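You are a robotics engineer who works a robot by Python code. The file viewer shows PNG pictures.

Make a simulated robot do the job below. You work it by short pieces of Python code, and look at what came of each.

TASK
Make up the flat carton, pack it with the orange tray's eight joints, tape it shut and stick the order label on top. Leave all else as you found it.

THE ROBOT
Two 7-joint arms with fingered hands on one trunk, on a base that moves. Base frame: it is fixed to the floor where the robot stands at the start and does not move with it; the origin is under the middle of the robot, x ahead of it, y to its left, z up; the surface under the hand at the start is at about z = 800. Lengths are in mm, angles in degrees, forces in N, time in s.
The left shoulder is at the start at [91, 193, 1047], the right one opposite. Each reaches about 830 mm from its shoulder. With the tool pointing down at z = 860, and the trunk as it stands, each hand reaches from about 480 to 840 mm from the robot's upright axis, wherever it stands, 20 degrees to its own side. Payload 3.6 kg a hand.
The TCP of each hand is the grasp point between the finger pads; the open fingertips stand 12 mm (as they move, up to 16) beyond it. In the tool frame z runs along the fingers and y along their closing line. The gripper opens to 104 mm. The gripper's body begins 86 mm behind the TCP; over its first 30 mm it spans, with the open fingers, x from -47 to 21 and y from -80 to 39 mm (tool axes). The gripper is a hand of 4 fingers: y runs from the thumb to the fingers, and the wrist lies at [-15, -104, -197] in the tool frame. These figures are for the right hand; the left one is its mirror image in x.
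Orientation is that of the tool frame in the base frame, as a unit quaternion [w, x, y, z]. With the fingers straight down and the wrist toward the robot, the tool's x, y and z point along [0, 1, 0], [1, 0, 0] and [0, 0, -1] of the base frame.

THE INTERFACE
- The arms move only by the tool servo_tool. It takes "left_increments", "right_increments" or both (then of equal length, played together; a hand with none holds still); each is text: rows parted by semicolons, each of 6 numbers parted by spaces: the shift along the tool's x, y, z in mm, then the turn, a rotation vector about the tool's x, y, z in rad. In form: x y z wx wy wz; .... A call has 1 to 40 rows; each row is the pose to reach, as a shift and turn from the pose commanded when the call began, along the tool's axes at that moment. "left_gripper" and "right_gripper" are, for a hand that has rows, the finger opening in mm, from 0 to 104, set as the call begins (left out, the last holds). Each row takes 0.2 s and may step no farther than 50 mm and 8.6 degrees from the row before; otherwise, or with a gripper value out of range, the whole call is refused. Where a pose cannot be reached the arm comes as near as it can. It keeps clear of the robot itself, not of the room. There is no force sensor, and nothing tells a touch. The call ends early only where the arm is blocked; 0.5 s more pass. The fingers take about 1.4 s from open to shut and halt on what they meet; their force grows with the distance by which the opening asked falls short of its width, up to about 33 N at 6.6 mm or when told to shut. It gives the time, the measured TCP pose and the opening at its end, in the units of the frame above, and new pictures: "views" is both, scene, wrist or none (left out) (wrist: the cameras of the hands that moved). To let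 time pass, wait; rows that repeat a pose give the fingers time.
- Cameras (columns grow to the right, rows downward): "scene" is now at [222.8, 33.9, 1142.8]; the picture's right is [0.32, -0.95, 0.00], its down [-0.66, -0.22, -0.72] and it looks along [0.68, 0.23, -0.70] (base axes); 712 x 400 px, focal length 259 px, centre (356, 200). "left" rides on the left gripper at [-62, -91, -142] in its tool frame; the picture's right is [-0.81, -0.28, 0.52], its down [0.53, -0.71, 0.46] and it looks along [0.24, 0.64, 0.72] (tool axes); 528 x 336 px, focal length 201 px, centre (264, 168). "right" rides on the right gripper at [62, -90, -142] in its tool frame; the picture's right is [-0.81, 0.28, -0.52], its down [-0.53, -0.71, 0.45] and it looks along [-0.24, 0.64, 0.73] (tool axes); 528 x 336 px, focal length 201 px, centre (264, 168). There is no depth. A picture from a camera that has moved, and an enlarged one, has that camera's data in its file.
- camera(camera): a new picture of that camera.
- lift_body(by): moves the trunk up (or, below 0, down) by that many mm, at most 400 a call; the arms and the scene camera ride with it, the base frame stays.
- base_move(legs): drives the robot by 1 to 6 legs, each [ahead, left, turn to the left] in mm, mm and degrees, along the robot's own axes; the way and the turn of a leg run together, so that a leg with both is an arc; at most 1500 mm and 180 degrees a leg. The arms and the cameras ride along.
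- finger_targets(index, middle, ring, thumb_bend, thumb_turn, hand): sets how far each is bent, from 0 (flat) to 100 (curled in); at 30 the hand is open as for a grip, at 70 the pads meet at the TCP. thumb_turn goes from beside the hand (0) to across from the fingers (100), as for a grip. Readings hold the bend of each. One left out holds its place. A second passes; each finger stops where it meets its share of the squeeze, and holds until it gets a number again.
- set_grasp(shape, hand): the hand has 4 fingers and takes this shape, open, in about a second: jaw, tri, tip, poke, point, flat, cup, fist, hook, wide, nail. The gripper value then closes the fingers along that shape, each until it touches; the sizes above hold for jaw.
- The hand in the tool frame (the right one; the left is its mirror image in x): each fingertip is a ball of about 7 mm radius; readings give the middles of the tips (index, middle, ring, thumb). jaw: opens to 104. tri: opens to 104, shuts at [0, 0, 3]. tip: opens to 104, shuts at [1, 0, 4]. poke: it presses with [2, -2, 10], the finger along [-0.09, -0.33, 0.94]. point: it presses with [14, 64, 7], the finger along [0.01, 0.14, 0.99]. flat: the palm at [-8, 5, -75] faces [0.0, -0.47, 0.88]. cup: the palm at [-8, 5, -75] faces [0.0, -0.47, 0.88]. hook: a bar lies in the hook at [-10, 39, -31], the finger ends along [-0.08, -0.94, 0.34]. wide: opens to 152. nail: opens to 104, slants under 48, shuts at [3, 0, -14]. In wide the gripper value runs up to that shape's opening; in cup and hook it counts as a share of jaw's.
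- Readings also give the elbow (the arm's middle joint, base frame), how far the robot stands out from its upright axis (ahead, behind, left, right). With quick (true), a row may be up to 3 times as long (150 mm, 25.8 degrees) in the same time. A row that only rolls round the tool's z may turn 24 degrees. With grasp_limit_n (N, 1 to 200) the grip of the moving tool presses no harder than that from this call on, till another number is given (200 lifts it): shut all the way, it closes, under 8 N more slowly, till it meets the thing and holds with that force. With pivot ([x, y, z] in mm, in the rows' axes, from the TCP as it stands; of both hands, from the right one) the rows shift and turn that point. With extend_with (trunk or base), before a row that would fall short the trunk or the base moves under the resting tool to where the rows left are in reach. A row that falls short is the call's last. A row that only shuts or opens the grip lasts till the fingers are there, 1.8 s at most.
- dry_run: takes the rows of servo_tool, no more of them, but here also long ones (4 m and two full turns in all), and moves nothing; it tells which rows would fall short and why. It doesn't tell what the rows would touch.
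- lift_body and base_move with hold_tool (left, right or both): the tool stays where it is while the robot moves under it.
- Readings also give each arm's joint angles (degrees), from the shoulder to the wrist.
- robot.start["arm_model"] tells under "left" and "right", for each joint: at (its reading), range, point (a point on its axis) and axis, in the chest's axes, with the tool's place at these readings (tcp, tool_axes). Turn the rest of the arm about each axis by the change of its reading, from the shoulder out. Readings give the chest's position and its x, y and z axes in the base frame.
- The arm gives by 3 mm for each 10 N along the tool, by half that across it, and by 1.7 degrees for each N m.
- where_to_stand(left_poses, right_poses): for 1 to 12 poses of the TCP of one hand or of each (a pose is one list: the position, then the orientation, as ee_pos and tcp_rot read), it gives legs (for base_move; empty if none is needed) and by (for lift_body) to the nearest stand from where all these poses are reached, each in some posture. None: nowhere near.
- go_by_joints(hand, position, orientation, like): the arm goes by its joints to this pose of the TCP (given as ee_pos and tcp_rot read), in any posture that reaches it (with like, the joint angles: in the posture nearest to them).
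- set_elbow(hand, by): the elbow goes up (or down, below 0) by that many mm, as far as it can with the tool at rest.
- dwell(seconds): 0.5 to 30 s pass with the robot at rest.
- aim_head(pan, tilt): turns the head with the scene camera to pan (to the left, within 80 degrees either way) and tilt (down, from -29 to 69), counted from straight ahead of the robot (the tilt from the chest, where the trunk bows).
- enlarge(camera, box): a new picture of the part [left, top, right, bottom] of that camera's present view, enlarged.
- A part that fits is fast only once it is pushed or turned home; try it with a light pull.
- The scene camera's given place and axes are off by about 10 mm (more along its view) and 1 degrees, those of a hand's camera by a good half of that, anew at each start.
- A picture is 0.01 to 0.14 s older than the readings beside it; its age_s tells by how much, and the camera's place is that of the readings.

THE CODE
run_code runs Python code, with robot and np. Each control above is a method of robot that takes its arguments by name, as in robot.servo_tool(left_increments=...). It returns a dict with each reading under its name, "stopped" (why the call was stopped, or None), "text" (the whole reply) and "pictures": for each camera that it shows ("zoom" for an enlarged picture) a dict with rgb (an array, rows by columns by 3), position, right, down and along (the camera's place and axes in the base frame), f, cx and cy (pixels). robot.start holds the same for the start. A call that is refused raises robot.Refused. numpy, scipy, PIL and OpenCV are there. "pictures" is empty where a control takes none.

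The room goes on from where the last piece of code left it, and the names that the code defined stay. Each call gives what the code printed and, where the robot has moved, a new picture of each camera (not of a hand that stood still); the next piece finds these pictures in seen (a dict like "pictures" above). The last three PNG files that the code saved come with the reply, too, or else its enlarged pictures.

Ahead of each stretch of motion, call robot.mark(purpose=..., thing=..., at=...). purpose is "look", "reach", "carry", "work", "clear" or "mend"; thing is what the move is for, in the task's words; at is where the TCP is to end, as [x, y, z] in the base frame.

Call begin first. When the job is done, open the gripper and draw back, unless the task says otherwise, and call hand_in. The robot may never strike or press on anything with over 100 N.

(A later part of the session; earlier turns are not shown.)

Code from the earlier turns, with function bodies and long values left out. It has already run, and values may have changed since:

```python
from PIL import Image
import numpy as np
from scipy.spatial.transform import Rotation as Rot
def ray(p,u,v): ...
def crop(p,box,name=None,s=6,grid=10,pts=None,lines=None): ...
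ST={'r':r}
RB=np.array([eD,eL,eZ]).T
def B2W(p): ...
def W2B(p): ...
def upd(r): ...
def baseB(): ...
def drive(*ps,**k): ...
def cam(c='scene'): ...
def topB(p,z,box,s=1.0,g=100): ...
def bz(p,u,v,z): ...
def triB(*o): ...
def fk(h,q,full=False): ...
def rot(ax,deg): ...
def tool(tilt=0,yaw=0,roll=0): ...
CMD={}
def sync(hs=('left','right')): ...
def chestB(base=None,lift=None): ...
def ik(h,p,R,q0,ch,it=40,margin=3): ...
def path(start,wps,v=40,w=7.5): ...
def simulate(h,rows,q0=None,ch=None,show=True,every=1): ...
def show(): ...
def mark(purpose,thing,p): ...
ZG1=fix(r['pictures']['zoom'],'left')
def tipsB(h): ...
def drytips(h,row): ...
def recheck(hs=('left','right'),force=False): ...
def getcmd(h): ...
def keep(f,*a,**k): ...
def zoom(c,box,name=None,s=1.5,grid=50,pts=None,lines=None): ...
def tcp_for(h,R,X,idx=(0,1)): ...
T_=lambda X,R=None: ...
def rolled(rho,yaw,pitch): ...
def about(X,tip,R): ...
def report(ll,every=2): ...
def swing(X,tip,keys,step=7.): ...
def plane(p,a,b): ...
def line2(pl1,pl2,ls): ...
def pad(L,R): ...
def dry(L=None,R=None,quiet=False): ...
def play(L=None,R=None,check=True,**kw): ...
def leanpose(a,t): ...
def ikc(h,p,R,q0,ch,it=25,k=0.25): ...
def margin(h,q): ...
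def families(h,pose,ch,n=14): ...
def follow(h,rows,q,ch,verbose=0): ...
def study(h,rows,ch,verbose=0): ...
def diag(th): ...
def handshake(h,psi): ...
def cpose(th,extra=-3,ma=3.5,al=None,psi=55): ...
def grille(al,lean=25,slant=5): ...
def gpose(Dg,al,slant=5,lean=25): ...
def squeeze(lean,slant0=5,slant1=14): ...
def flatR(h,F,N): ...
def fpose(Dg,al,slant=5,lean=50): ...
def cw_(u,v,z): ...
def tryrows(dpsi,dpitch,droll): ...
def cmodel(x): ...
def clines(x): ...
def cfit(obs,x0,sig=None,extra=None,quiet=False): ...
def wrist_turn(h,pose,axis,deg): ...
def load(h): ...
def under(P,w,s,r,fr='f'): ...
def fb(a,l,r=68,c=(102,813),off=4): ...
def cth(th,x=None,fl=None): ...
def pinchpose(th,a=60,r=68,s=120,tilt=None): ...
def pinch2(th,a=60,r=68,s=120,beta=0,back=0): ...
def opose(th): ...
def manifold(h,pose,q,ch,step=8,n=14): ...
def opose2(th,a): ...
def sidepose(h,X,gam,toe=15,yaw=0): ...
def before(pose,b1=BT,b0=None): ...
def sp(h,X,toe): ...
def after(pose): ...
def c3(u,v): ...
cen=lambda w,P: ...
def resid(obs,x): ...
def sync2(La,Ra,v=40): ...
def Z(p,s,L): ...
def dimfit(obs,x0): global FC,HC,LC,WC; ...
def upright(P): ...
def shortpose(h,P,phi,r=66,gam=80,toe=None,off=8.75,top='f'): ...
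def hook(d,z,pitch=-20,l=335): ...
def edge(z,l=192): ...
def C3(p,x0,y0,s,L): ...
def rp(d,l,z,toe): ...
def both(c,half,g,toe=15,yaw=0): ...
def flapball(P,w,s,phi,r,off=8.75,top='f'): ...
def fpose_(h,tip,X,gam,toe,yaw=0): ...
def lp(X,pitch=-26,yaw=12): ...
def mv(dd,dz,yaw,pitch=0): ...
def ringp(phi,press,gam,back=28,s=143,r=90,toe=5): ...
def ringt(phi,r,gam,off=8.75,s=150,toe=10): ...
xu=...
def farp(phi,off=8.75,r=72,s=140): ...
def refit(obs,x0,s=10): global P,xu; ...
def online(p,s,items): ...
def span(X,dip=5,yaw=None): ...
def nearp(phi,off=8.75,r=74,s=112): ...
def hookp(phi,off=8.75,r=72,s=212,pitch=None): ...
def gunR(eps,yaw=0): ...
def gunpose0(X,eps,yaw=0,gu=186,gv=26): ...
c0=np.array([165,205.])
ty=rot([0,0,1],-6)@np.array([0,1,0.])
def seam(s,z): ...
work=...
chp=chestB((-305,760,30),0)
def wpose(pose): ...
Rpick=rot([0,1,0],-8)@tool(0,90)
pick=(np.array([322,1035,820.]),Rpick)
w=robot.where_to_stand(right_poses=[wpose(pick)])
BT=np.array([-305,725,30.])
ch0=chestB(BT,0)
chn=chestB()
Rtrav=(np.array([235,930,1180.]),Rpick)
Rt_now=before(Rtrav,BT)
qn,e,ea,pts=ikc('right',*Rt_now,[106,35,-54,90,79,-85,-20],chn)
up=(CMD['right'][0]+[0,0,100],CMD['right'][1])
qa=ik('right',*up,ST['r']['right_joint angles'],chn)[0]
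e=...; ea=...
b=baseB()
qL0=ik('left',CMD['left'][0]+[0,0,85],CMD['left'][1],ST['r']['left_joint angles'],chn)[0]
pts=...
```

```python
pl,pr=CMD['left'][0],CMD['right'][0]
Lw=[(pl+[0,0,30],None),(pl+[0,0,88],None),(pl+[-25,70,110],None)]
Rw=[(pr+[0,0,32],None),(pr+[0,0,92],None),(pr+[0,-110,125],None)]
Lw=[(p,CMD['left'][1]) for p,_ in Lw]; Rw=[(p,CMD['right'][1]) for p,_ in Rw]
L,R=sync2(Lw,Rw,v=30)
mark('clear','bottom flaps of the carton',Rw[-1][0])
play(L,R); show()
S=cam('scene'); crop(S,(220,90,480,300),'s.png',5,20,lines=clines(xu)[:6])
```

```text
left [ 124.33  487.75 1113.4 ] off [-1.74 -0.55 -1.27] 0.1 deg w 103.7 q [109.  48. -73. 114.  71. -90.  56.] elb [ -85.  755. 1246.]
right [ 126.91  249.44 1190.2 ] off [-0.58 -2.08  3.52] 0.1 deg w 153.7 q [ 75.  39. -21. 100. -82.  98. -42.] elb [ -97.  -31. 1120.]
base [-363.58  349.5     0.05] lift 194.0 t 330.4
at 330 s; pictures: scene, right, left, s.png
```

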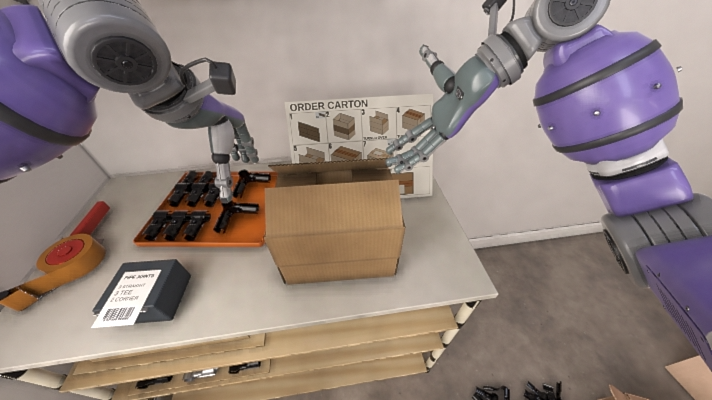

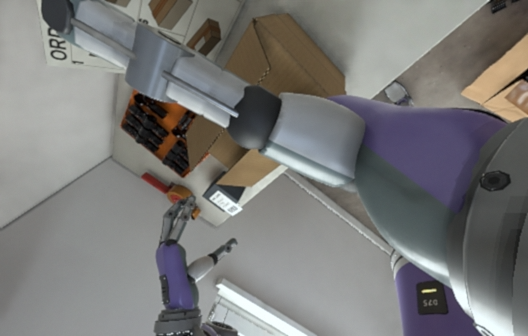

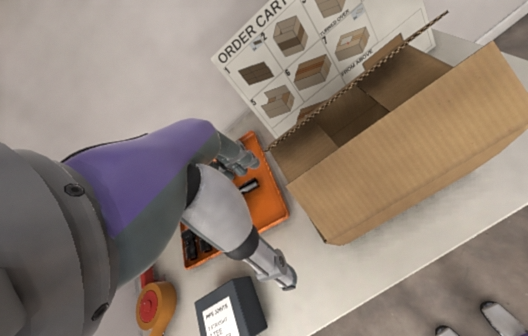

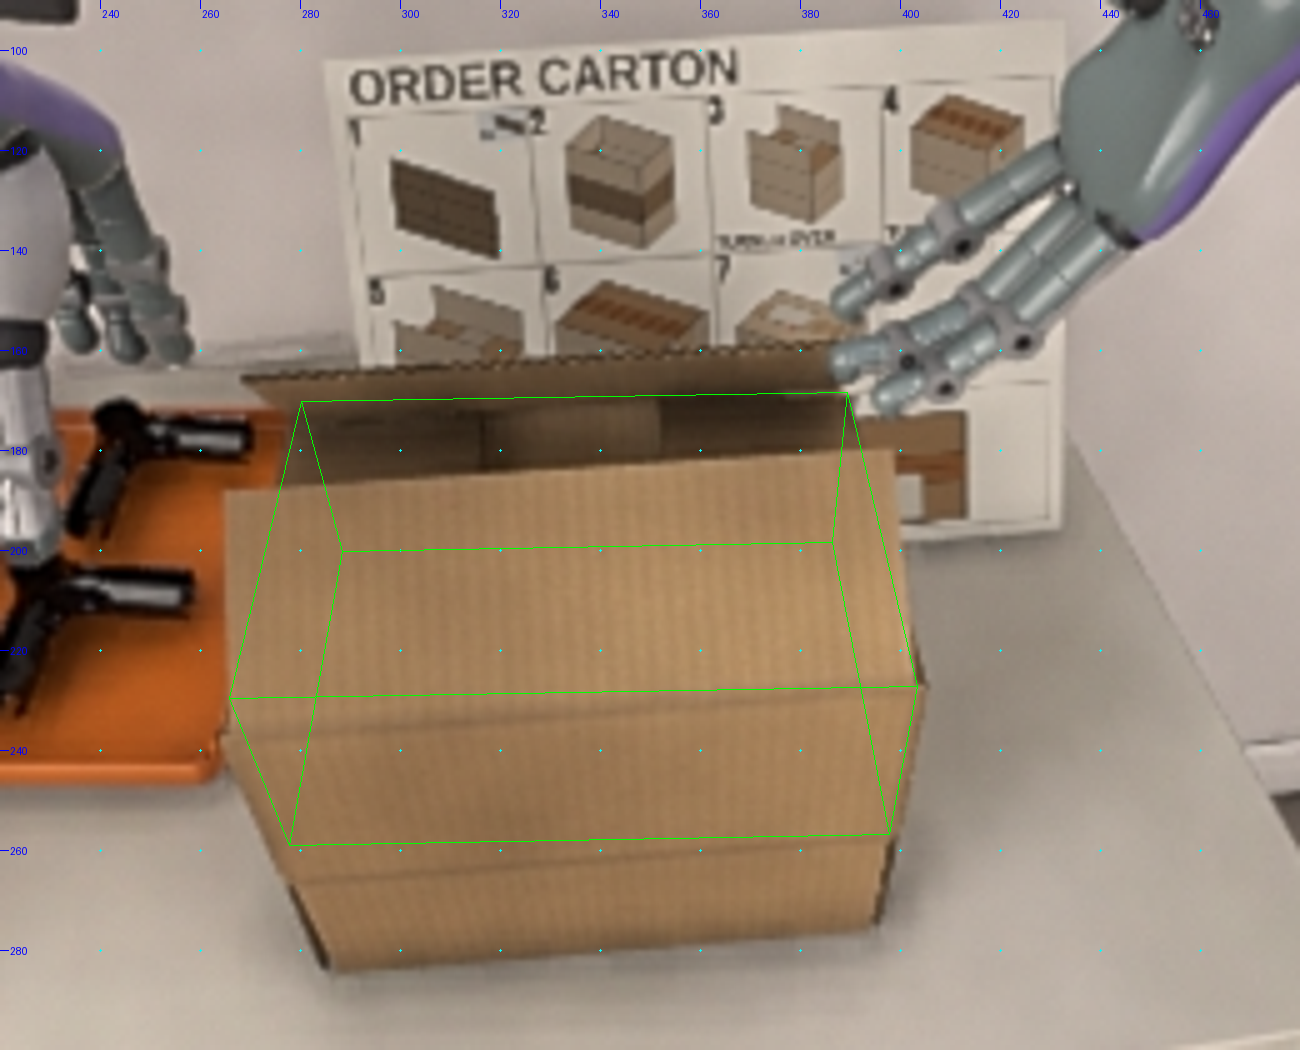

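```python
ZG3=zoom('scene',[0,190,140,320],'z1.png',2,50)
ZG4=zoom('right',[125,160,215,225],'z2.png',2,50)
ZG5=zoom('left',[100,246,220,336],'z3.png',2,50)
for z in (ZG3,ZG4,ZG5): print(z['rgb'].shape,W2B(z['position']))
```

```text
(400, 712, 3) [-222.12  345.14 1372.91]
(336, 528, 3) [ 175.63  123.36 1295.61]
(336, 528, 3) [  47.06  429.77 1268.2 ]
at 330 s; pictures: z1.png, z2.png, z3.png
```

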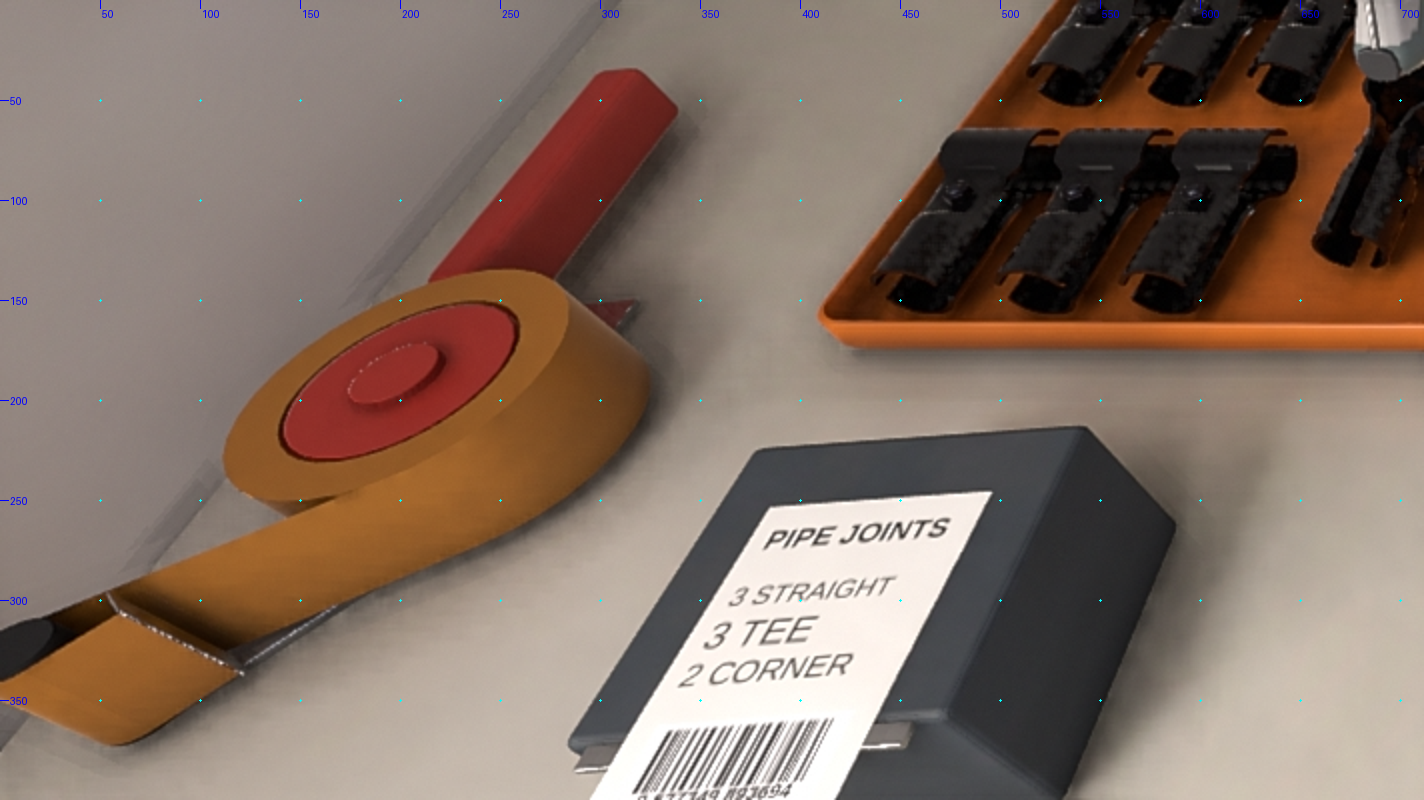

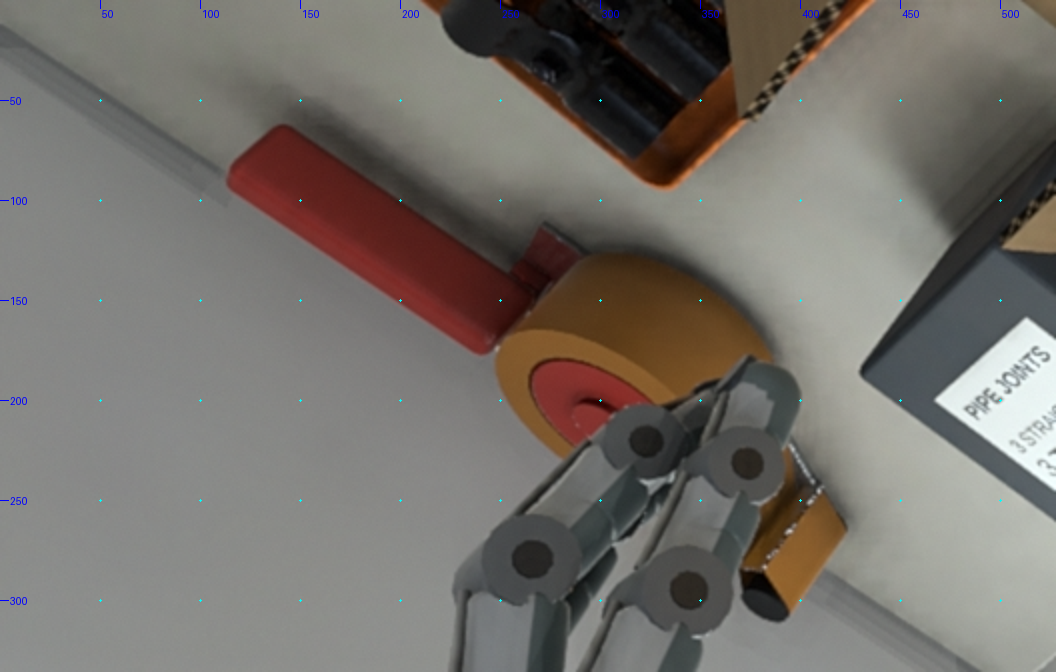

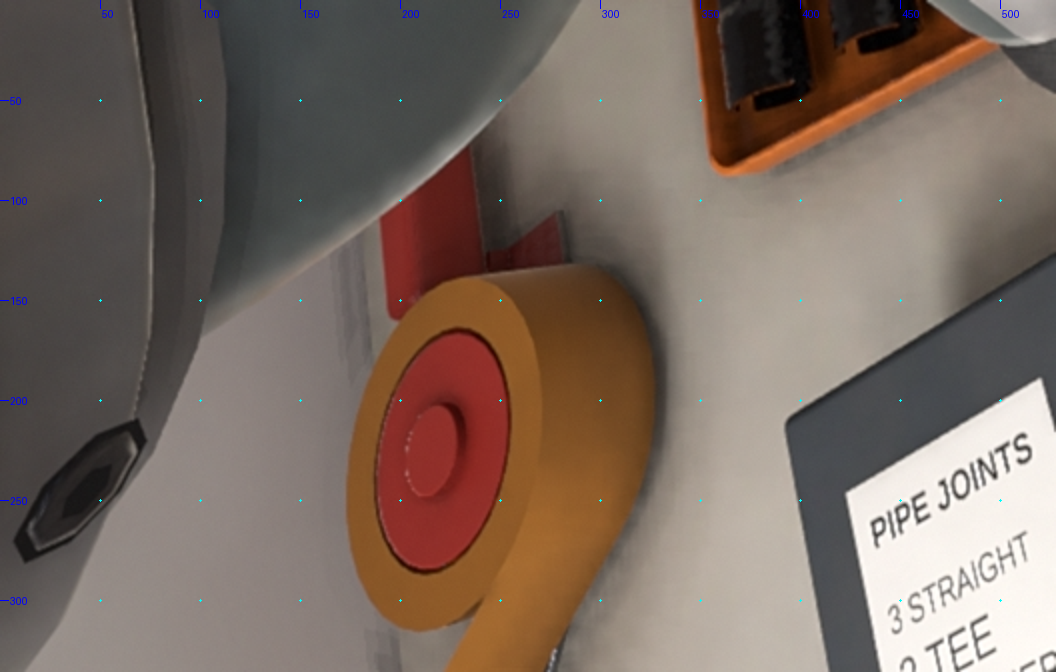

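```python
print('plate corner',triB((ZG3,319,150),(ZG4,272,112),(ZG5,279,106)),[bz(z,u,v,804).round(0) for z,u,v in ((ZG3,319,150),(ZG4,272,112),(ZG5,279,106))])
print('blade bottom',[bz(z,u,v,803).round(0) for z,u,v in ((ZG3,121,337),(ZG4,411,245),(ZG1,380/1.5,387/1.5))])
print('blade top',[bz(z,u,v,854).round(0) for z,u,v in ((ZG3,53,297),(ZG4,374,285),(ZG1,297/1.5,385/1.5))])
print('roller top',[bz(z,u,v,854).round(0) for z,u,v in ((ZG3,5,325),(ZG4,382,300),(ZG1,267/1.5,437/1.5))])
print('hub top',[bz(z,u,v,859).round(0) for z,u,v in ((ZG3,197,186),(ZG5,215,225),(ZG1,340/1.5,172/1.5))])
print('handle end top',[bz(z,u,v,844).round(0) for z,u,v in ((ZG3,298,37),(ZG3,319,35),(ZG4,114,91),(ZG4,118,82))])
print('handle end low',[bz(z,u,v,814).round(0) for z,u,v in ((ZG3,339,55),(ZG4,142,62))])
print('handle start top',[bz(z,u,v,844).round(0) for z,u,v in ((ZG4,240,177),(ZG5,195,158))])
ims=[topB(z,zz,(100,450,920,1120),2.2,50) for z,zz in ((ZG3,854),(ZG4,854),(ZG3,803))]
out=Image.new('RGB',(sum(i.width for i in ims),ims[0].height)); x=0
for i in ims: out.paste(i,(x,0)); x+=i.width
out.save('a.png')
```

```text
plate corner (array([309.8, 983.8, 801. ]), [3.0, 3.1, 2.5]) [array([309., 985., 804.]), array([306., 974., 804.]), array([310., 979., 804.])]
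blade bottom [array([ 143., 1040.,  803.]), array([ 141., 1033.,  803.]), array([ 148., 1038.,  803.])]
blade top [array([ 151., 1048.,  854.]), array([ 147., 1035.,  854.]), array([ 150., 1040.,  854.])]
roller top [array([ 133., 1065.,  854.]), array([ 132., 1050.,  854.]), array([ 135., 1061.,  854.])]
hub top [array([ 234., 1000.,  859.]), array([237., 994., 859.]), array([237., 999., 859.])]
handle end top [array([ 422., 1035.,  844.]), array([ 422., 1016.,  844.]), array([ 419., 1020.,  844.]), array([ 418., 1003.,  844.])]
handle end low [array([ 424., 1018.,  814.]), array([ 419., 1009.,  814.])]
handle start top [array([ 295., 1024.,  844.]), array([ 299., 1028.,  844.])]
at 330 s; pictures: a.png
```

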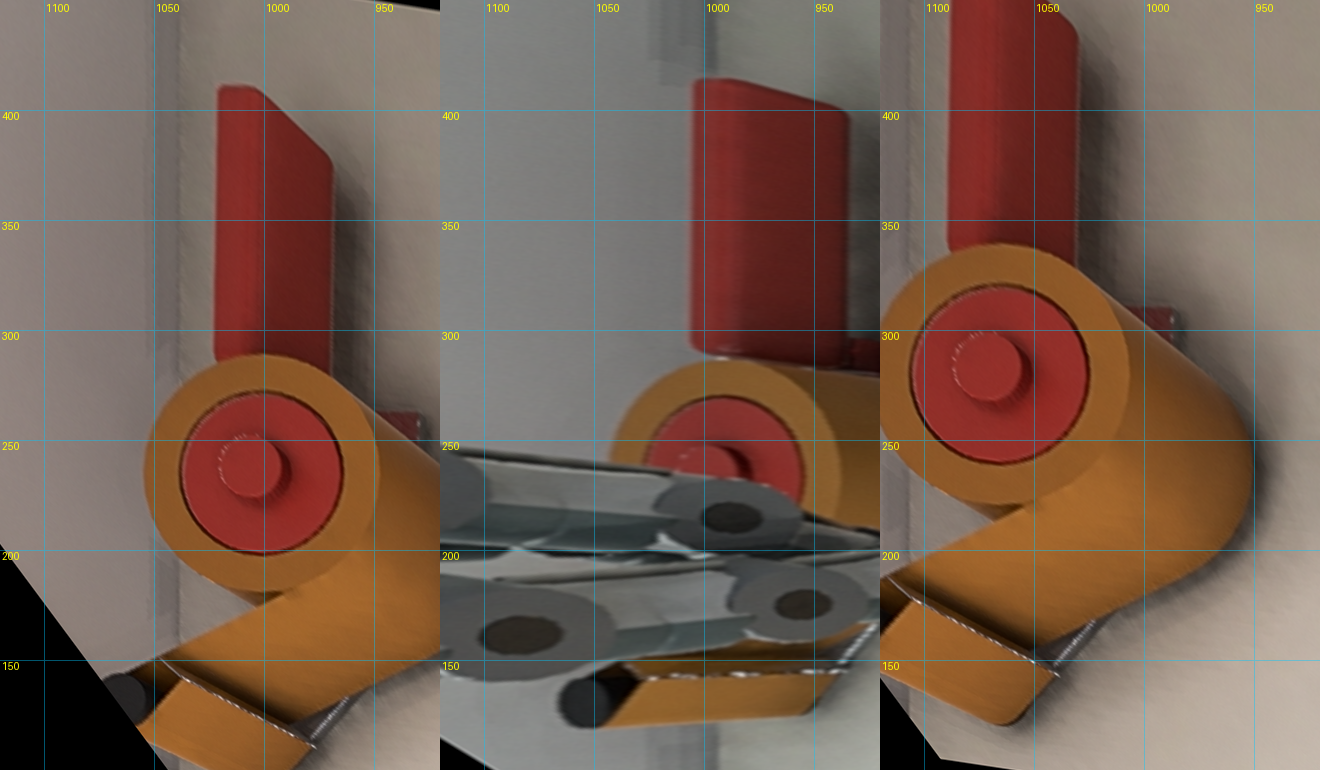

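```python
def gbj(h,pose,like=None):
    w=wpose(pose); k={} if like is None else {'like':[float(x) for x in like]}
    r=upd(robot.go_by_joints(hand=h,position=w[:3],orientation=w[3:],**k)); sync(); recheck(force=True); return r
b=baseB()
Ltuck=(np.array([b[0]+405,b[1]-55,1120.]),tool(45,-72))
q=ikc('left',*Ltuck,[38,2,-13,137,40,-71,-4],chn,it=0)[0]
best=None
for qq,pts in manifold('left',Ltuck,q,chn,step=6,n=8):
    A=[after((p,np.eye(3)))[0].round(0) for p in (pts[3],pts[5])]
    if A[0][1]<1060: print(qq.round(0),'elb',A[0],'wr',A[1])
    if best is None or abs(A[0][1]-1000)<best[0]: best=(abs(A[0][1]-1000),qq)
qLt=best[1]; print(after(Ltuck)[0])
qa=np.array(ST['r']['left_joint angles'])
for t in np.linspace(0,1,6):
    P_,Rt,pp,ax=fk('left',qa+(qLt-qa)*t,True); print((chn[1]@P_+chn[0]).round(0),'wr',(chn[1]@pp[5]+chn[0]).round(0))
mark('reach','tape gun',Rt_now[0])
gbj('right',Rt_now,qn); show()
```

```text
[  45.  -44.   20.  128.   39. -120.  -57.] elb [-152.  794. 1042.] wr [ -75. 1034. 1186.]
[  43.  -38.   15.  128.   44. -115.  -51.] elb [-164.  813. 1020.] wr [ -75. 1034. 1186.]
[  41.  -32.   11.  128.   49. -110.  -46.] elb [-178.  837. 1000.] wr [ -75. 1034. 1186.]
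[  40.  -25.    6.  128.   54. -104.  -41.] elb [-193.  864.  983.] wr [ -75. 1034. 1186.]
[ 39. -18.   2. 128.  58. -98. -37.] elb [-208.  894.  969.] wr [ -75. 1034. 1186.]
[ 39. -10.  -2. 128.  61. -91. -33.] elb [-223.  927.  961.] wr [ -75. 1034. 1186.]
[ 40.  -3.  -7. 128.  64. -84. -29.] elb [-239.  962.  958.] wr [ -75. 1034. 1186.]
[ 41.   4. -11. 128.  67. -77. -26.] elb [-253.  997.  960.] wr [ -75. 1034. 1186.]
[ 43.  11. -15. 128.  69. -70. -23.] elb [-266. 1032.  968.] wr [ -75. 1034. 1186.]
[  73.38  879.53 1120.  ]
[ 122.  488. 1114.] wr [  49.  511. 1324.]
[  92.  404. 1095.] wr [  35.  471. 1301.]
[  59.  338. 1092.] wr [  21.  452. 1281.]
[  35.  294. 1104.] wr [  10.  453. 1260.]
[  30.  279. 1118.] wr [   2.  472. 1230.]
[  41.  295. 1120.] wr [ -10.  502. 1186.]
  cmd of left changed by [ 1.61 -0.02  1.78] 0.1 deg
left [ 124.7  488.2 1113.1] off [-1.61  0.02 -1.78] 0.1 deg w 103.7 q [110.  48. -73. 114.  71. -90.  56.] elb [ -84.  759. 1246.]
right [ 208.1   257.73 1180.1 ] off [ 1.21  0.21 -0.16] 0.3 deg w 153.6 q [109.  35. -61.  86.  87. -80. -14.] elb [ -46.   -6. 1243.]
base [-363.49  349.54    0.05] lift 194.0 t 335.2
at 335 s; pictures: scene, right
```

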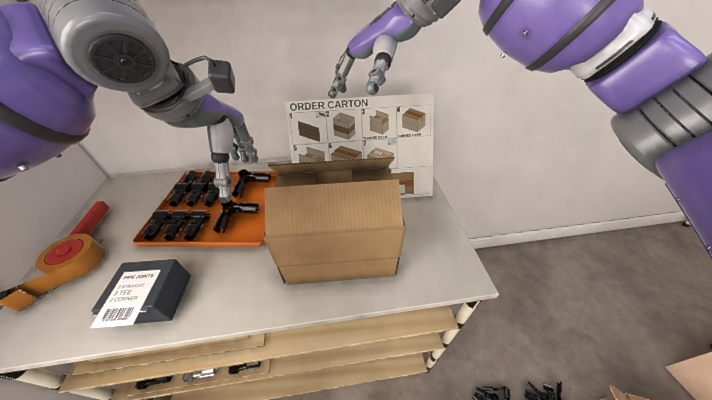

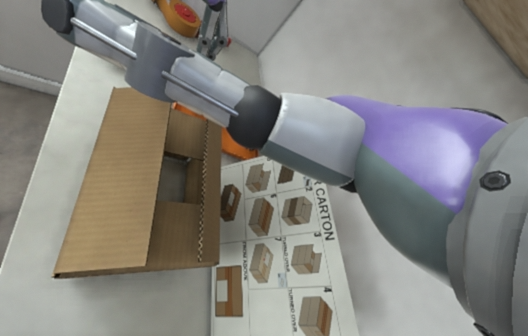

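```python
Ltuck=(np.array([b[0]+400,b[1]-50,1155.]),tool(45,-72))
qLt=ik('left',*Ltuck,[41,4,-11,128,67,-77,-26],chn)[0]; print(qLt.round(0))
loc=np.array(ST['r']['left_fingertips'])
for t in np.linspace(0,1,9):
    P_,Rt,pp,ax=fk('left',qa+(qLt-qa)*t,True); T=(loc@Rt.T+P_)@chn[1].T+chn[0]; print(T[1].round(0),T[3].round(0))
mark('clear','side wall, before fetching the tape gun',Ltuck[0])
gbj('left',Ltuck,qLt); show()
print('left elbow at the gun',after((W2B(ST['r']['left_elbow']),np.eye(3)))[0])
```

```text
[ 46.   4. -10. 130.  67. -81. -19.]
[ 182.  491. 1101.] [  64.  495. 1120.]
[ 163.  421. 1094.] [  50.  457. 1111.]
[ 137.  359. 1094.] [  36.  422. 1105.]
[ 109.  308. 1103.] [  24.  391. 1103.]
[  84.  269. 1120.] [  14.  365. 1104.]
[  65.  245. 1142.] [   9.  346. 1108.]
[  55.  236. 1164.] [   9.  334. 1112.]
[  54.  241. 1183.] [  15.  331. 1115.]
[  61.  260. 1194.] [  24.  338. 1112.]
left [  36.31  298.87 1154.4 ] off [-0.17 -0.49 -0.67] 0.3 deg w 103.7 q [ 88.  53. -70. 131.  72. -19.   9.] elb [-119.  774. 1171.]
right [ 208.23  257.67 1180.2 ] off [ 1.34  0.15 -0.06] 0.3 deg w 153.6 q [108.  36. -61.  86.  86. -80. -14.] elb [ -43.   -3. 1245.]
base [-363.49  349.54    0.05] lift 194.0 t 337.2
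left elbow at the gun [-304.58 1214.55 1171.2 ]
at 337 s; pictures: scene, left
```

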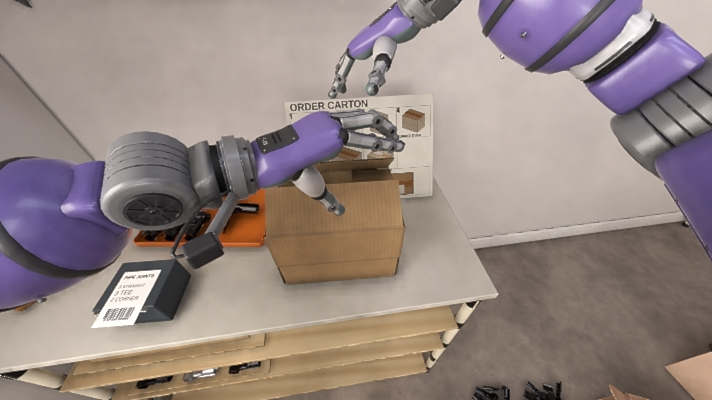

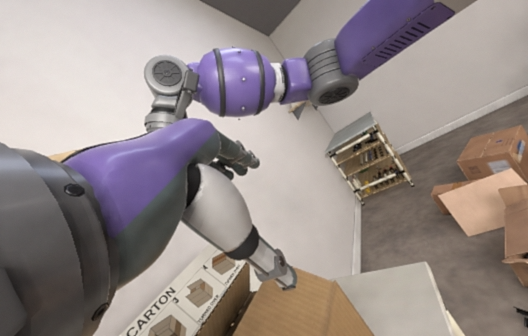

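```python
keep(robot.set_elbow,hand='left',by=-200); show()
print(ST['r']['text'][:300])
print('left elbow at the gun',after((W2B(ST['r']['left_elbow']),np.eye(3)))[0], ST['r']['stands out'])
```

```text
left [  36.68  299.32 1154.1 ] off [ 0.2  -0.03 -0.97] 0.2 deg w 103.7 q [ 47.  10. -13. 131.  68. -75. -17.] elb [-150.  588.  977.]
right [ 208.19  258.08 1180.4 ] off [1.3  0.56 0.14] 0.3 deg w 153.6 q [109.  35. -61.  86.  87. -80. -14.] elb [ -43.   -3. 1245.]
base [-363.52  349.63    0.05] lift 194.0 t 339.2
time_s: 339.2
left_ee_pos: [444.4, -303.6, 1154.1]
left_tcp_rot: [0.382, 0.924, -0.016, -0.006]
left_grip_width: 103.7
left_shape: wide
left_bend: [31.0, 30.0, 30.0, 34.0, 97.0]
left_fingertips: [[-6.4, 57.2, 3.4], [10.8, 59.6, 4.2], [27.3, 59.1, 0.1], [0.2, -59.4, 1.7]]
left_joint angles: [47.1, 9.
left elbow at the gun [-239.3  1037.69  977.1 ] [649.0, 260.0, 297.0, 430.0]
at 339 s; pictures: scene
```

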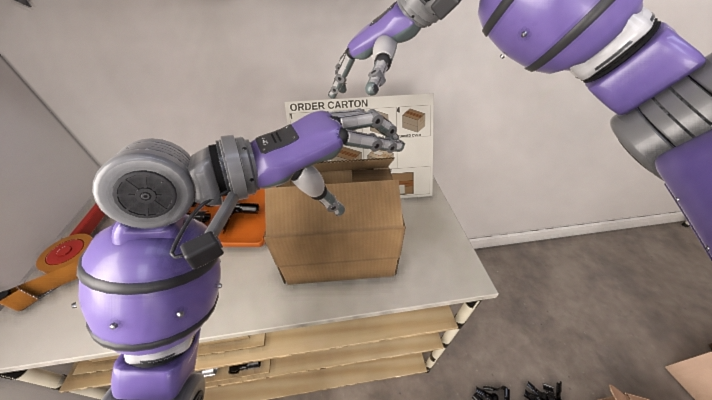

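```python
BT=np.array([-308,708,32.])
mark('reach','tape gun',after(CMD['right'])[0])
keep(drive,BT); show()
```

```text
STOPPED: stopped in leg 1: the robot was blocked (the scanner: something stands in an arm's way); the commanded pose is now the measured one
legs [[154.3, 333.4, 31.95]] -> base [-312.13  703.14   30.98]
STOPPED: stopped in leg 1: the robot was blocked (the scanner: something stands in an arm's way); the commanded pose is now the measured one
left [  57.94  865.81 1155.2 ] off [-0.19 -0.8   0.12] 0.1 deg w 103.7 q [ 47.  10. -13. 131.  68. -75. -17.] elb [-255. 1016.  977.]
right [ 225.16  918.26 1180.1 ] off [-0.81  0.32  0.2 ] 0.1 deg w 153.6 q [109.  35. -61.  86.  86. -80. -14.] elb [ 143.  566. 1245.]
base [-312.13  703.14   30.98] lift 194.0 t 346.8
at 347 s; pictures: scene, right, left
```

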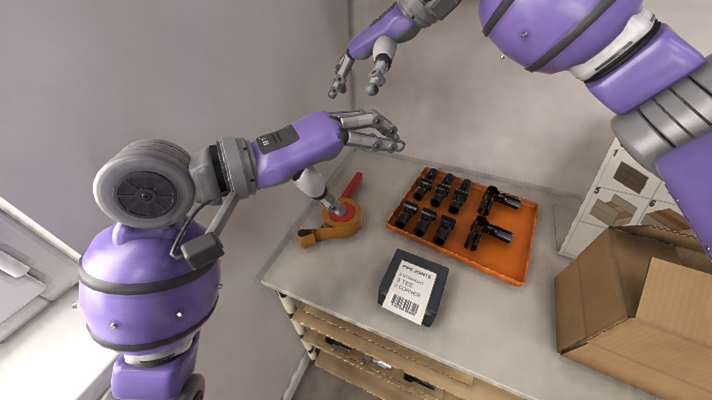

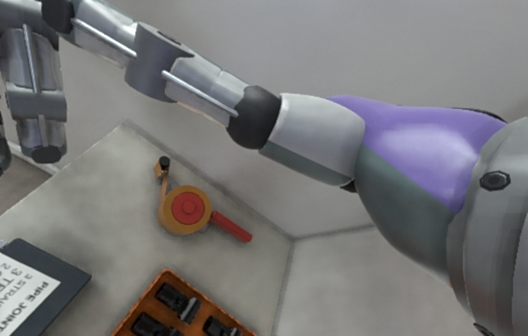

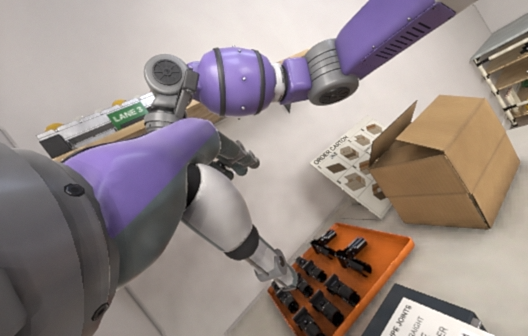

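```python
S=cam('scene'); ZW=zoom('scene',[0,190,210,400],'z1.png',2,50)
ZG6=zoom('right',[135,145,265,255],'z2.png',2.5,50)
ZG7=zoom('scene',[285,160,385,260],'z3.png',2,50)
print(W2B(S['position']),W2B(ZG6['position']))
```

```text
[-187.49  772.76 1372.81] [ 152.79  827.33 1306.2 ]
at 347 s; pictures: z1.png, z2.png, z3.png
```

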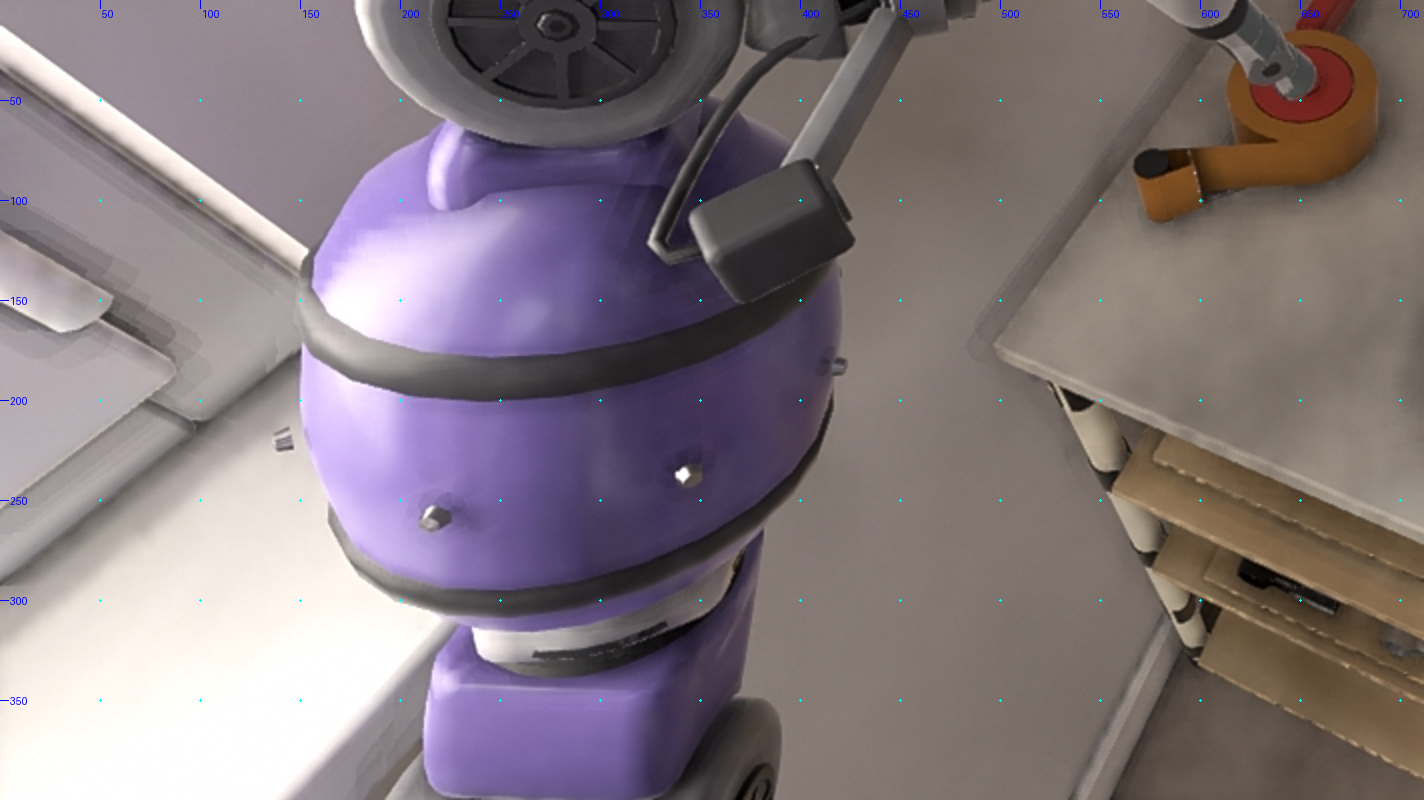

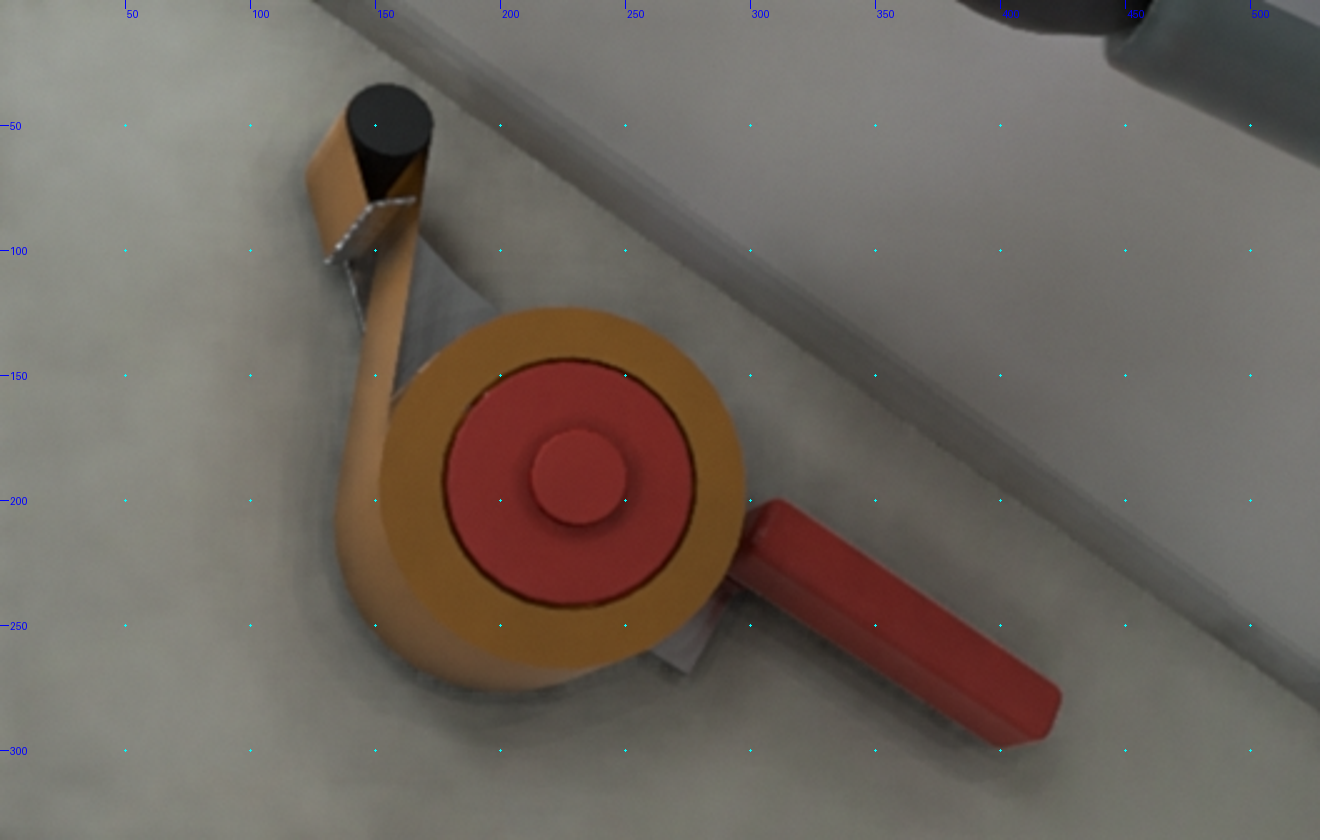

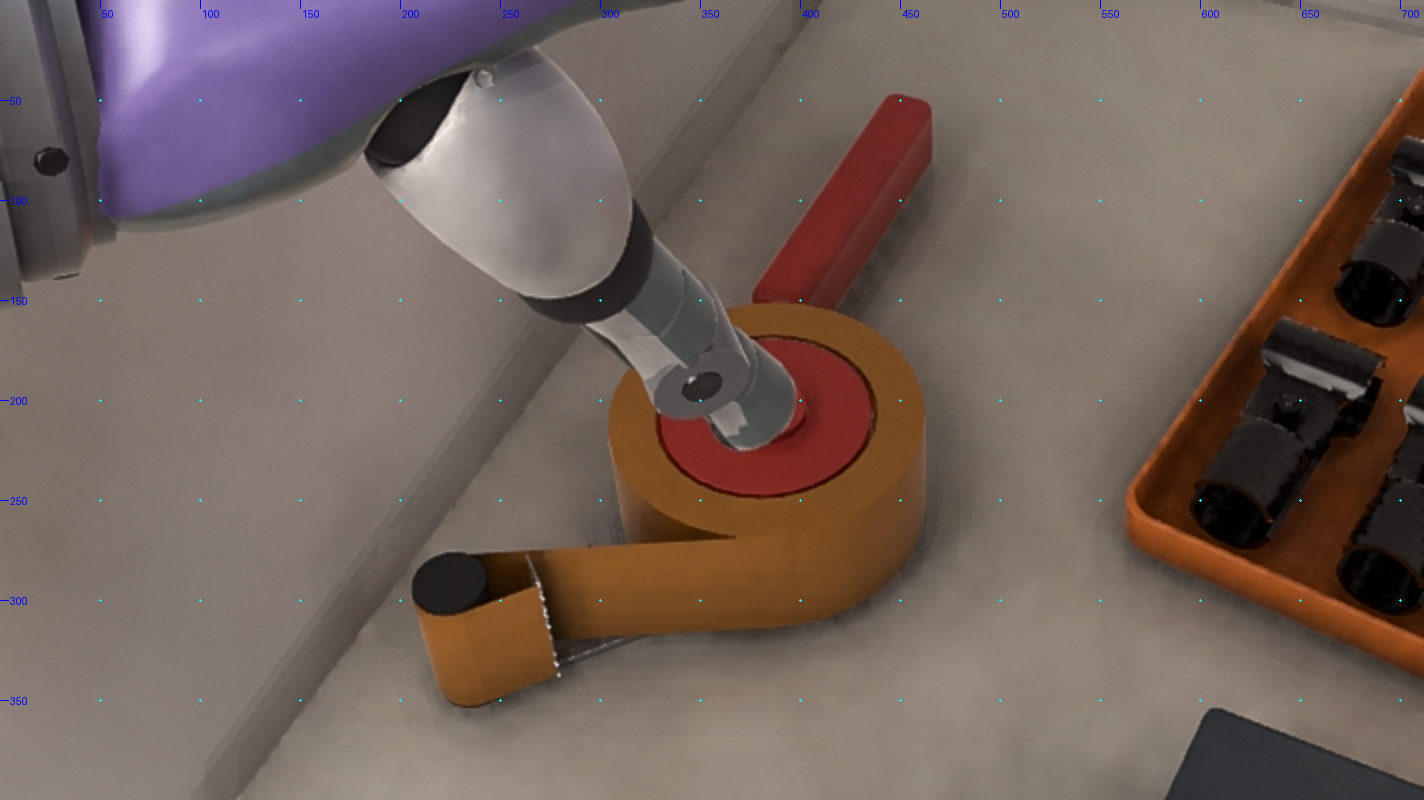

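```python
def onl(p,u,v,l):
    o,d=ray(p,u,v); o=W2B(o); d=RB.T@d; return o+d*(l-o[1])/d[1]
for l in (1120,1100):
    a=onl(ZW,0,293,l); b_=onl(ZW,148,176,l); print('junction',a.round(0),b_.round(0),'front edge',bz(ZW,140,400,a[2]).round(0),bz(ZW,228,312,a[2]).round(0))
print('bench corner',bz(ZW,497,172,801))
ims=[topB(z,zz,(100,450,930,1110),2.6,50) for z,zz in ((ZG6,853),(ZG6,843),(ZG7,843))]
out=Image.new('RGB',(sum(i.width for i in ims),ims[0].height)); x=0
for i in ims: out.paste(i,(x,0)); x+=i.width
out.save('a.png')
print('roller top',triB((ZG6,390/2.5,120/2.5),(ZG7,225,291)))
print('blade top',triB((ZG6,369/2.5,204/2.5),(ZG7,269.5,292)),'bottom',triB((ZG6,326/2.5,263/2.5),(ZG7,279,337)))
print('core centre',triB((ZG6,570/2.5,483/2.5),(ZG7,383,208)))
print('handle end TL',triB((ZG6,1060/2.5,692/2.5),(ZG7,446,47)),'TR',triB((ZG6,1046/2.5,733/2.5),(ZG7,464,52)),'BR',triB((ZG6,1002/2.5,746/2.5),(ZG7,466,78)))
print('handle start TL',triB((ZG6,778/2.5,501/2.5),(ZG7,378,147)))
```

```text
junction [-247. 1120. 1108.] [-179. 1120. 1108.] front edge [-247. 1007. 1108.] [-209. 1005. 1108.]
junction [-244. 1100. 1123.] [-180. 1100. 1123.] front edge [-243.  993. 1123.] [-208.  991. 1123.]
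bench corner [   3.35 1111.69  801.  ]
roller top (array([ 133.3, 1066.3,  854. ]), [1.3, 1.3])
blade top (array([ 144.1, 1040.7,  852.5]), [1.6, 1.6]) bottom (array([ 144.8, 1040.8,  802.6]), [1.0, 1.0])
core centre (array([ 237. , 1003.8,  851.8]), [0.9, 0.9])
handle end TL (array([ 423.9, 1035.6,  844.4]), [1.7, 1.7]) TR (array([ 424.9, 1020.5,  843. ]), [2.0, 2.0]) BR (array([ 425.7, 1019.2,  815.2]), [2.2, 2.2])
handle start TL (array([ 299.5, 1038.5,  841.8]), [1.7, 1.7])
at 347 s; pictures: a.png
```

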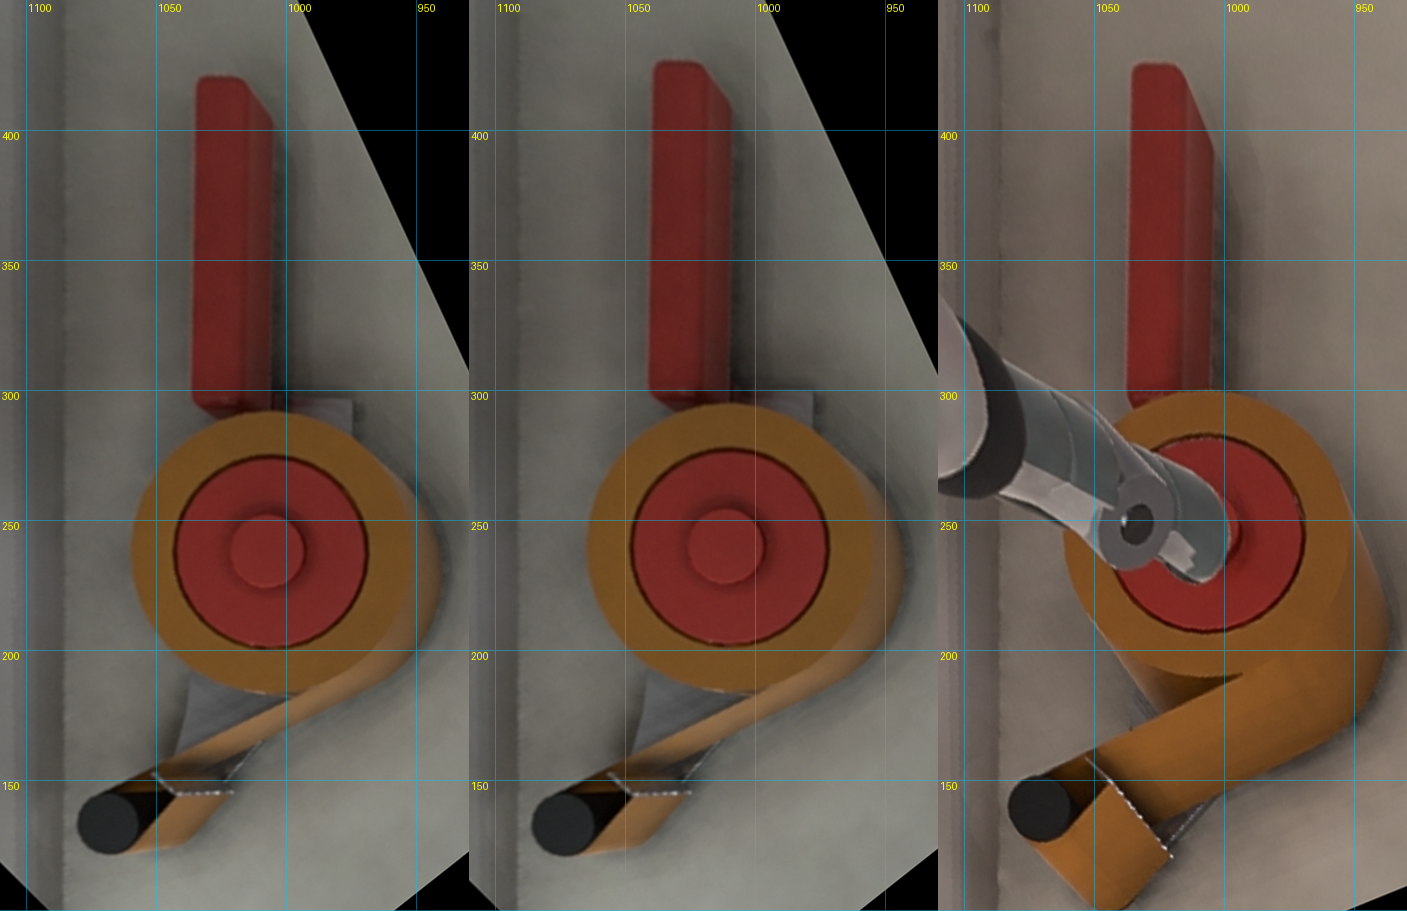

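```python
GUN0=dict(roller=np.array([133.5,1068.,828.]),yaw=-0.7)
mark('reach','tape gun',CMD['right'][0]-[0,0,215])
keep(robot.lift_body,by=-215); show(); print(ST['r']['stands out'])
Rpick=rot([0,0,1],-0.7)@rot([0,1,0],-3)@tool(0,90)
pick=(np.array([315,1027.5,827.]),Rpick); pre=(pick[0]+[-6,0,62],Rpick)
rows=path(CMD['right'],[(pre[0]+[-20,-25,40],Rpick),pre,pick]); print(dry(None,rows))
o=simulate('right',rows,every=3)
```

```text
STOPPED: the arm was blocked; the commanded pose is now the measured one
  cmd of left changed by [-0.22  1.27  1.29] 0.2 deg
left [  58.57  864.66 1146.6 ] off [ 0.22 -1.27 -1.29] 0.2 deg w 103.7 q [ 47.  11. -14. 131.  69. -73. -17.] elb [-257. 1023.  974.]
right [ 227.33  918.72 1171.4 ] off [ 0.53  0.2  -0.46] 0.2 deg w 153.6 q [107.  35. -59.  86.  85. -80. -14.] elb [ 143.  566. 1236.]
base [-312.07  703.27   30.98] lift 190.0 t 347.7
[651.0, 260.0, 307.0, 430.0]
right hand would fall short: row 9, 10, 11 (row 9: the arm is stretched; short by 20.0 mm and 0.0 degrees; the last pose is in reach with the trunk moved by -100.0 mm; with extend_with the robot looks for a place from which the rows are in reach)
False
0 [ 236.  931. 1137.] err 0 0 q [104.  34. -61.  84.  83. -77. -15.] elb [ 145.  574. 1219.] wr [ 228.  826. 1335.]
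3 [ 262.  967. 1033.] err 0 0 q [ 96.  27. -64.  71.  80. -67. -23.] elb [ 136.  606. 1175.] wr [ 260.  862. 1231.]
6 [ 289. 1002.  929.] err 0 0 q [ 91.  14. -64.  43.  82. -58. -40.] elb [ 110.  673. 1144.] wr [ 292.  898. 1127.]
9 [ 312. 1028.  858.] err 15 4 q [ 89.   2. -61.  19.  86. -48. -58.] elb [  79.  726. 1133.] wr [ 290.  909. 1057.]
10 [ 315. 1028.  827.] err 22 5 q [ 89.   2. -78.  16. 104. -41. -62.] elb [  74.  728. 1126.] wr [ 283.  903. 1028.]
at 348 s; pictures: scene, right, left
```

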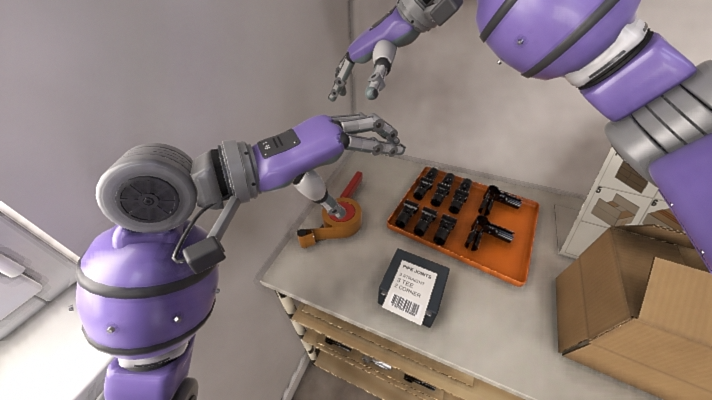

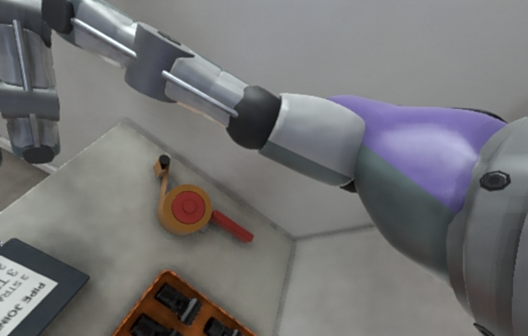

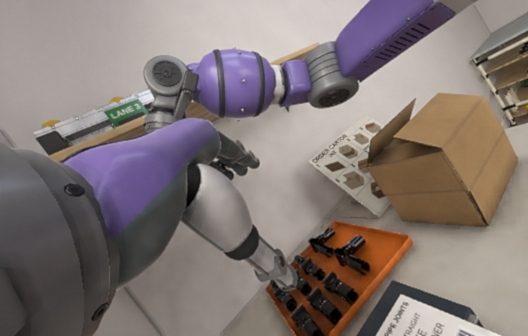

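```python
BT=np.array([-315,648,41.])
print('left elbow',after((W2B(ST['r']['left_elbow']),np.eye(3)))[0],'right tcp',after(CMD['right'])[0])
for lf_ in (0,-40):
    for q,pts in families('right',pick,chestB(BT,lf_),6): print(lf_,q.round(0),'elb',pts[3].round(0),np.linalg.norm(pts[5]-pts[1]).round(0))
mark('mend','left elbow away from the window sill',after(CMD['right'])[0])
keep(drive,BT); show()
S2=cam('scene'); ZW2=zoom('scene',[0,190,210,400],'z1.png',2,50)
```

```text
left elbow [-316.23  972.46  973.9 ] right tcp [ 178.18  953.78 1171.86]
0 [115. -22.  70.  51. 143.  84. 104.] elb [  46.  827. 1003.] 566.0
0 [121.  26. -86.  52.  99. -55. -29.] elb [ 176.  671. 1029.] 566.0
-40 [ 139.   26. -110.   55.  -58.   48.  150.] elb [ 179.  671. 1051.] 560.0
-40 [127.  28. -83.  55.  98. -59. -25.] elb [ 183.  668. 1004.] 560.0
-40 [119. -22.  63.  55. 146.  90. 107.] elb [ 49. 833. 970.] 560.0
legs [[-34.9, -43.1, 10.02]] -> base [-310.22  648.24   40.74]
  cmd of left changed by [-0.09  1.19  1.32] 0.1 deg
left [  23.31  869.61 1146.3 ] off [ 0.09 -1.19 -1.32] 0.1 deg w 103.7 q [ 47.  11. -14. 131.  69. -73. -17.] elb [-314.  974.  976.]
right [ 180.24  951.51 1171.7 ] off [-0.51  0.14  0.08] 0.1 deg w 153.6 q [107.  35. -59.  86.  85. -80. -14.] elb [ 159.  591. 1237.]
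base [-310.22  648.24   40.74] lift 191.0 t 349.2
at 349 s; pictures: scene, right, left, z1.png
```

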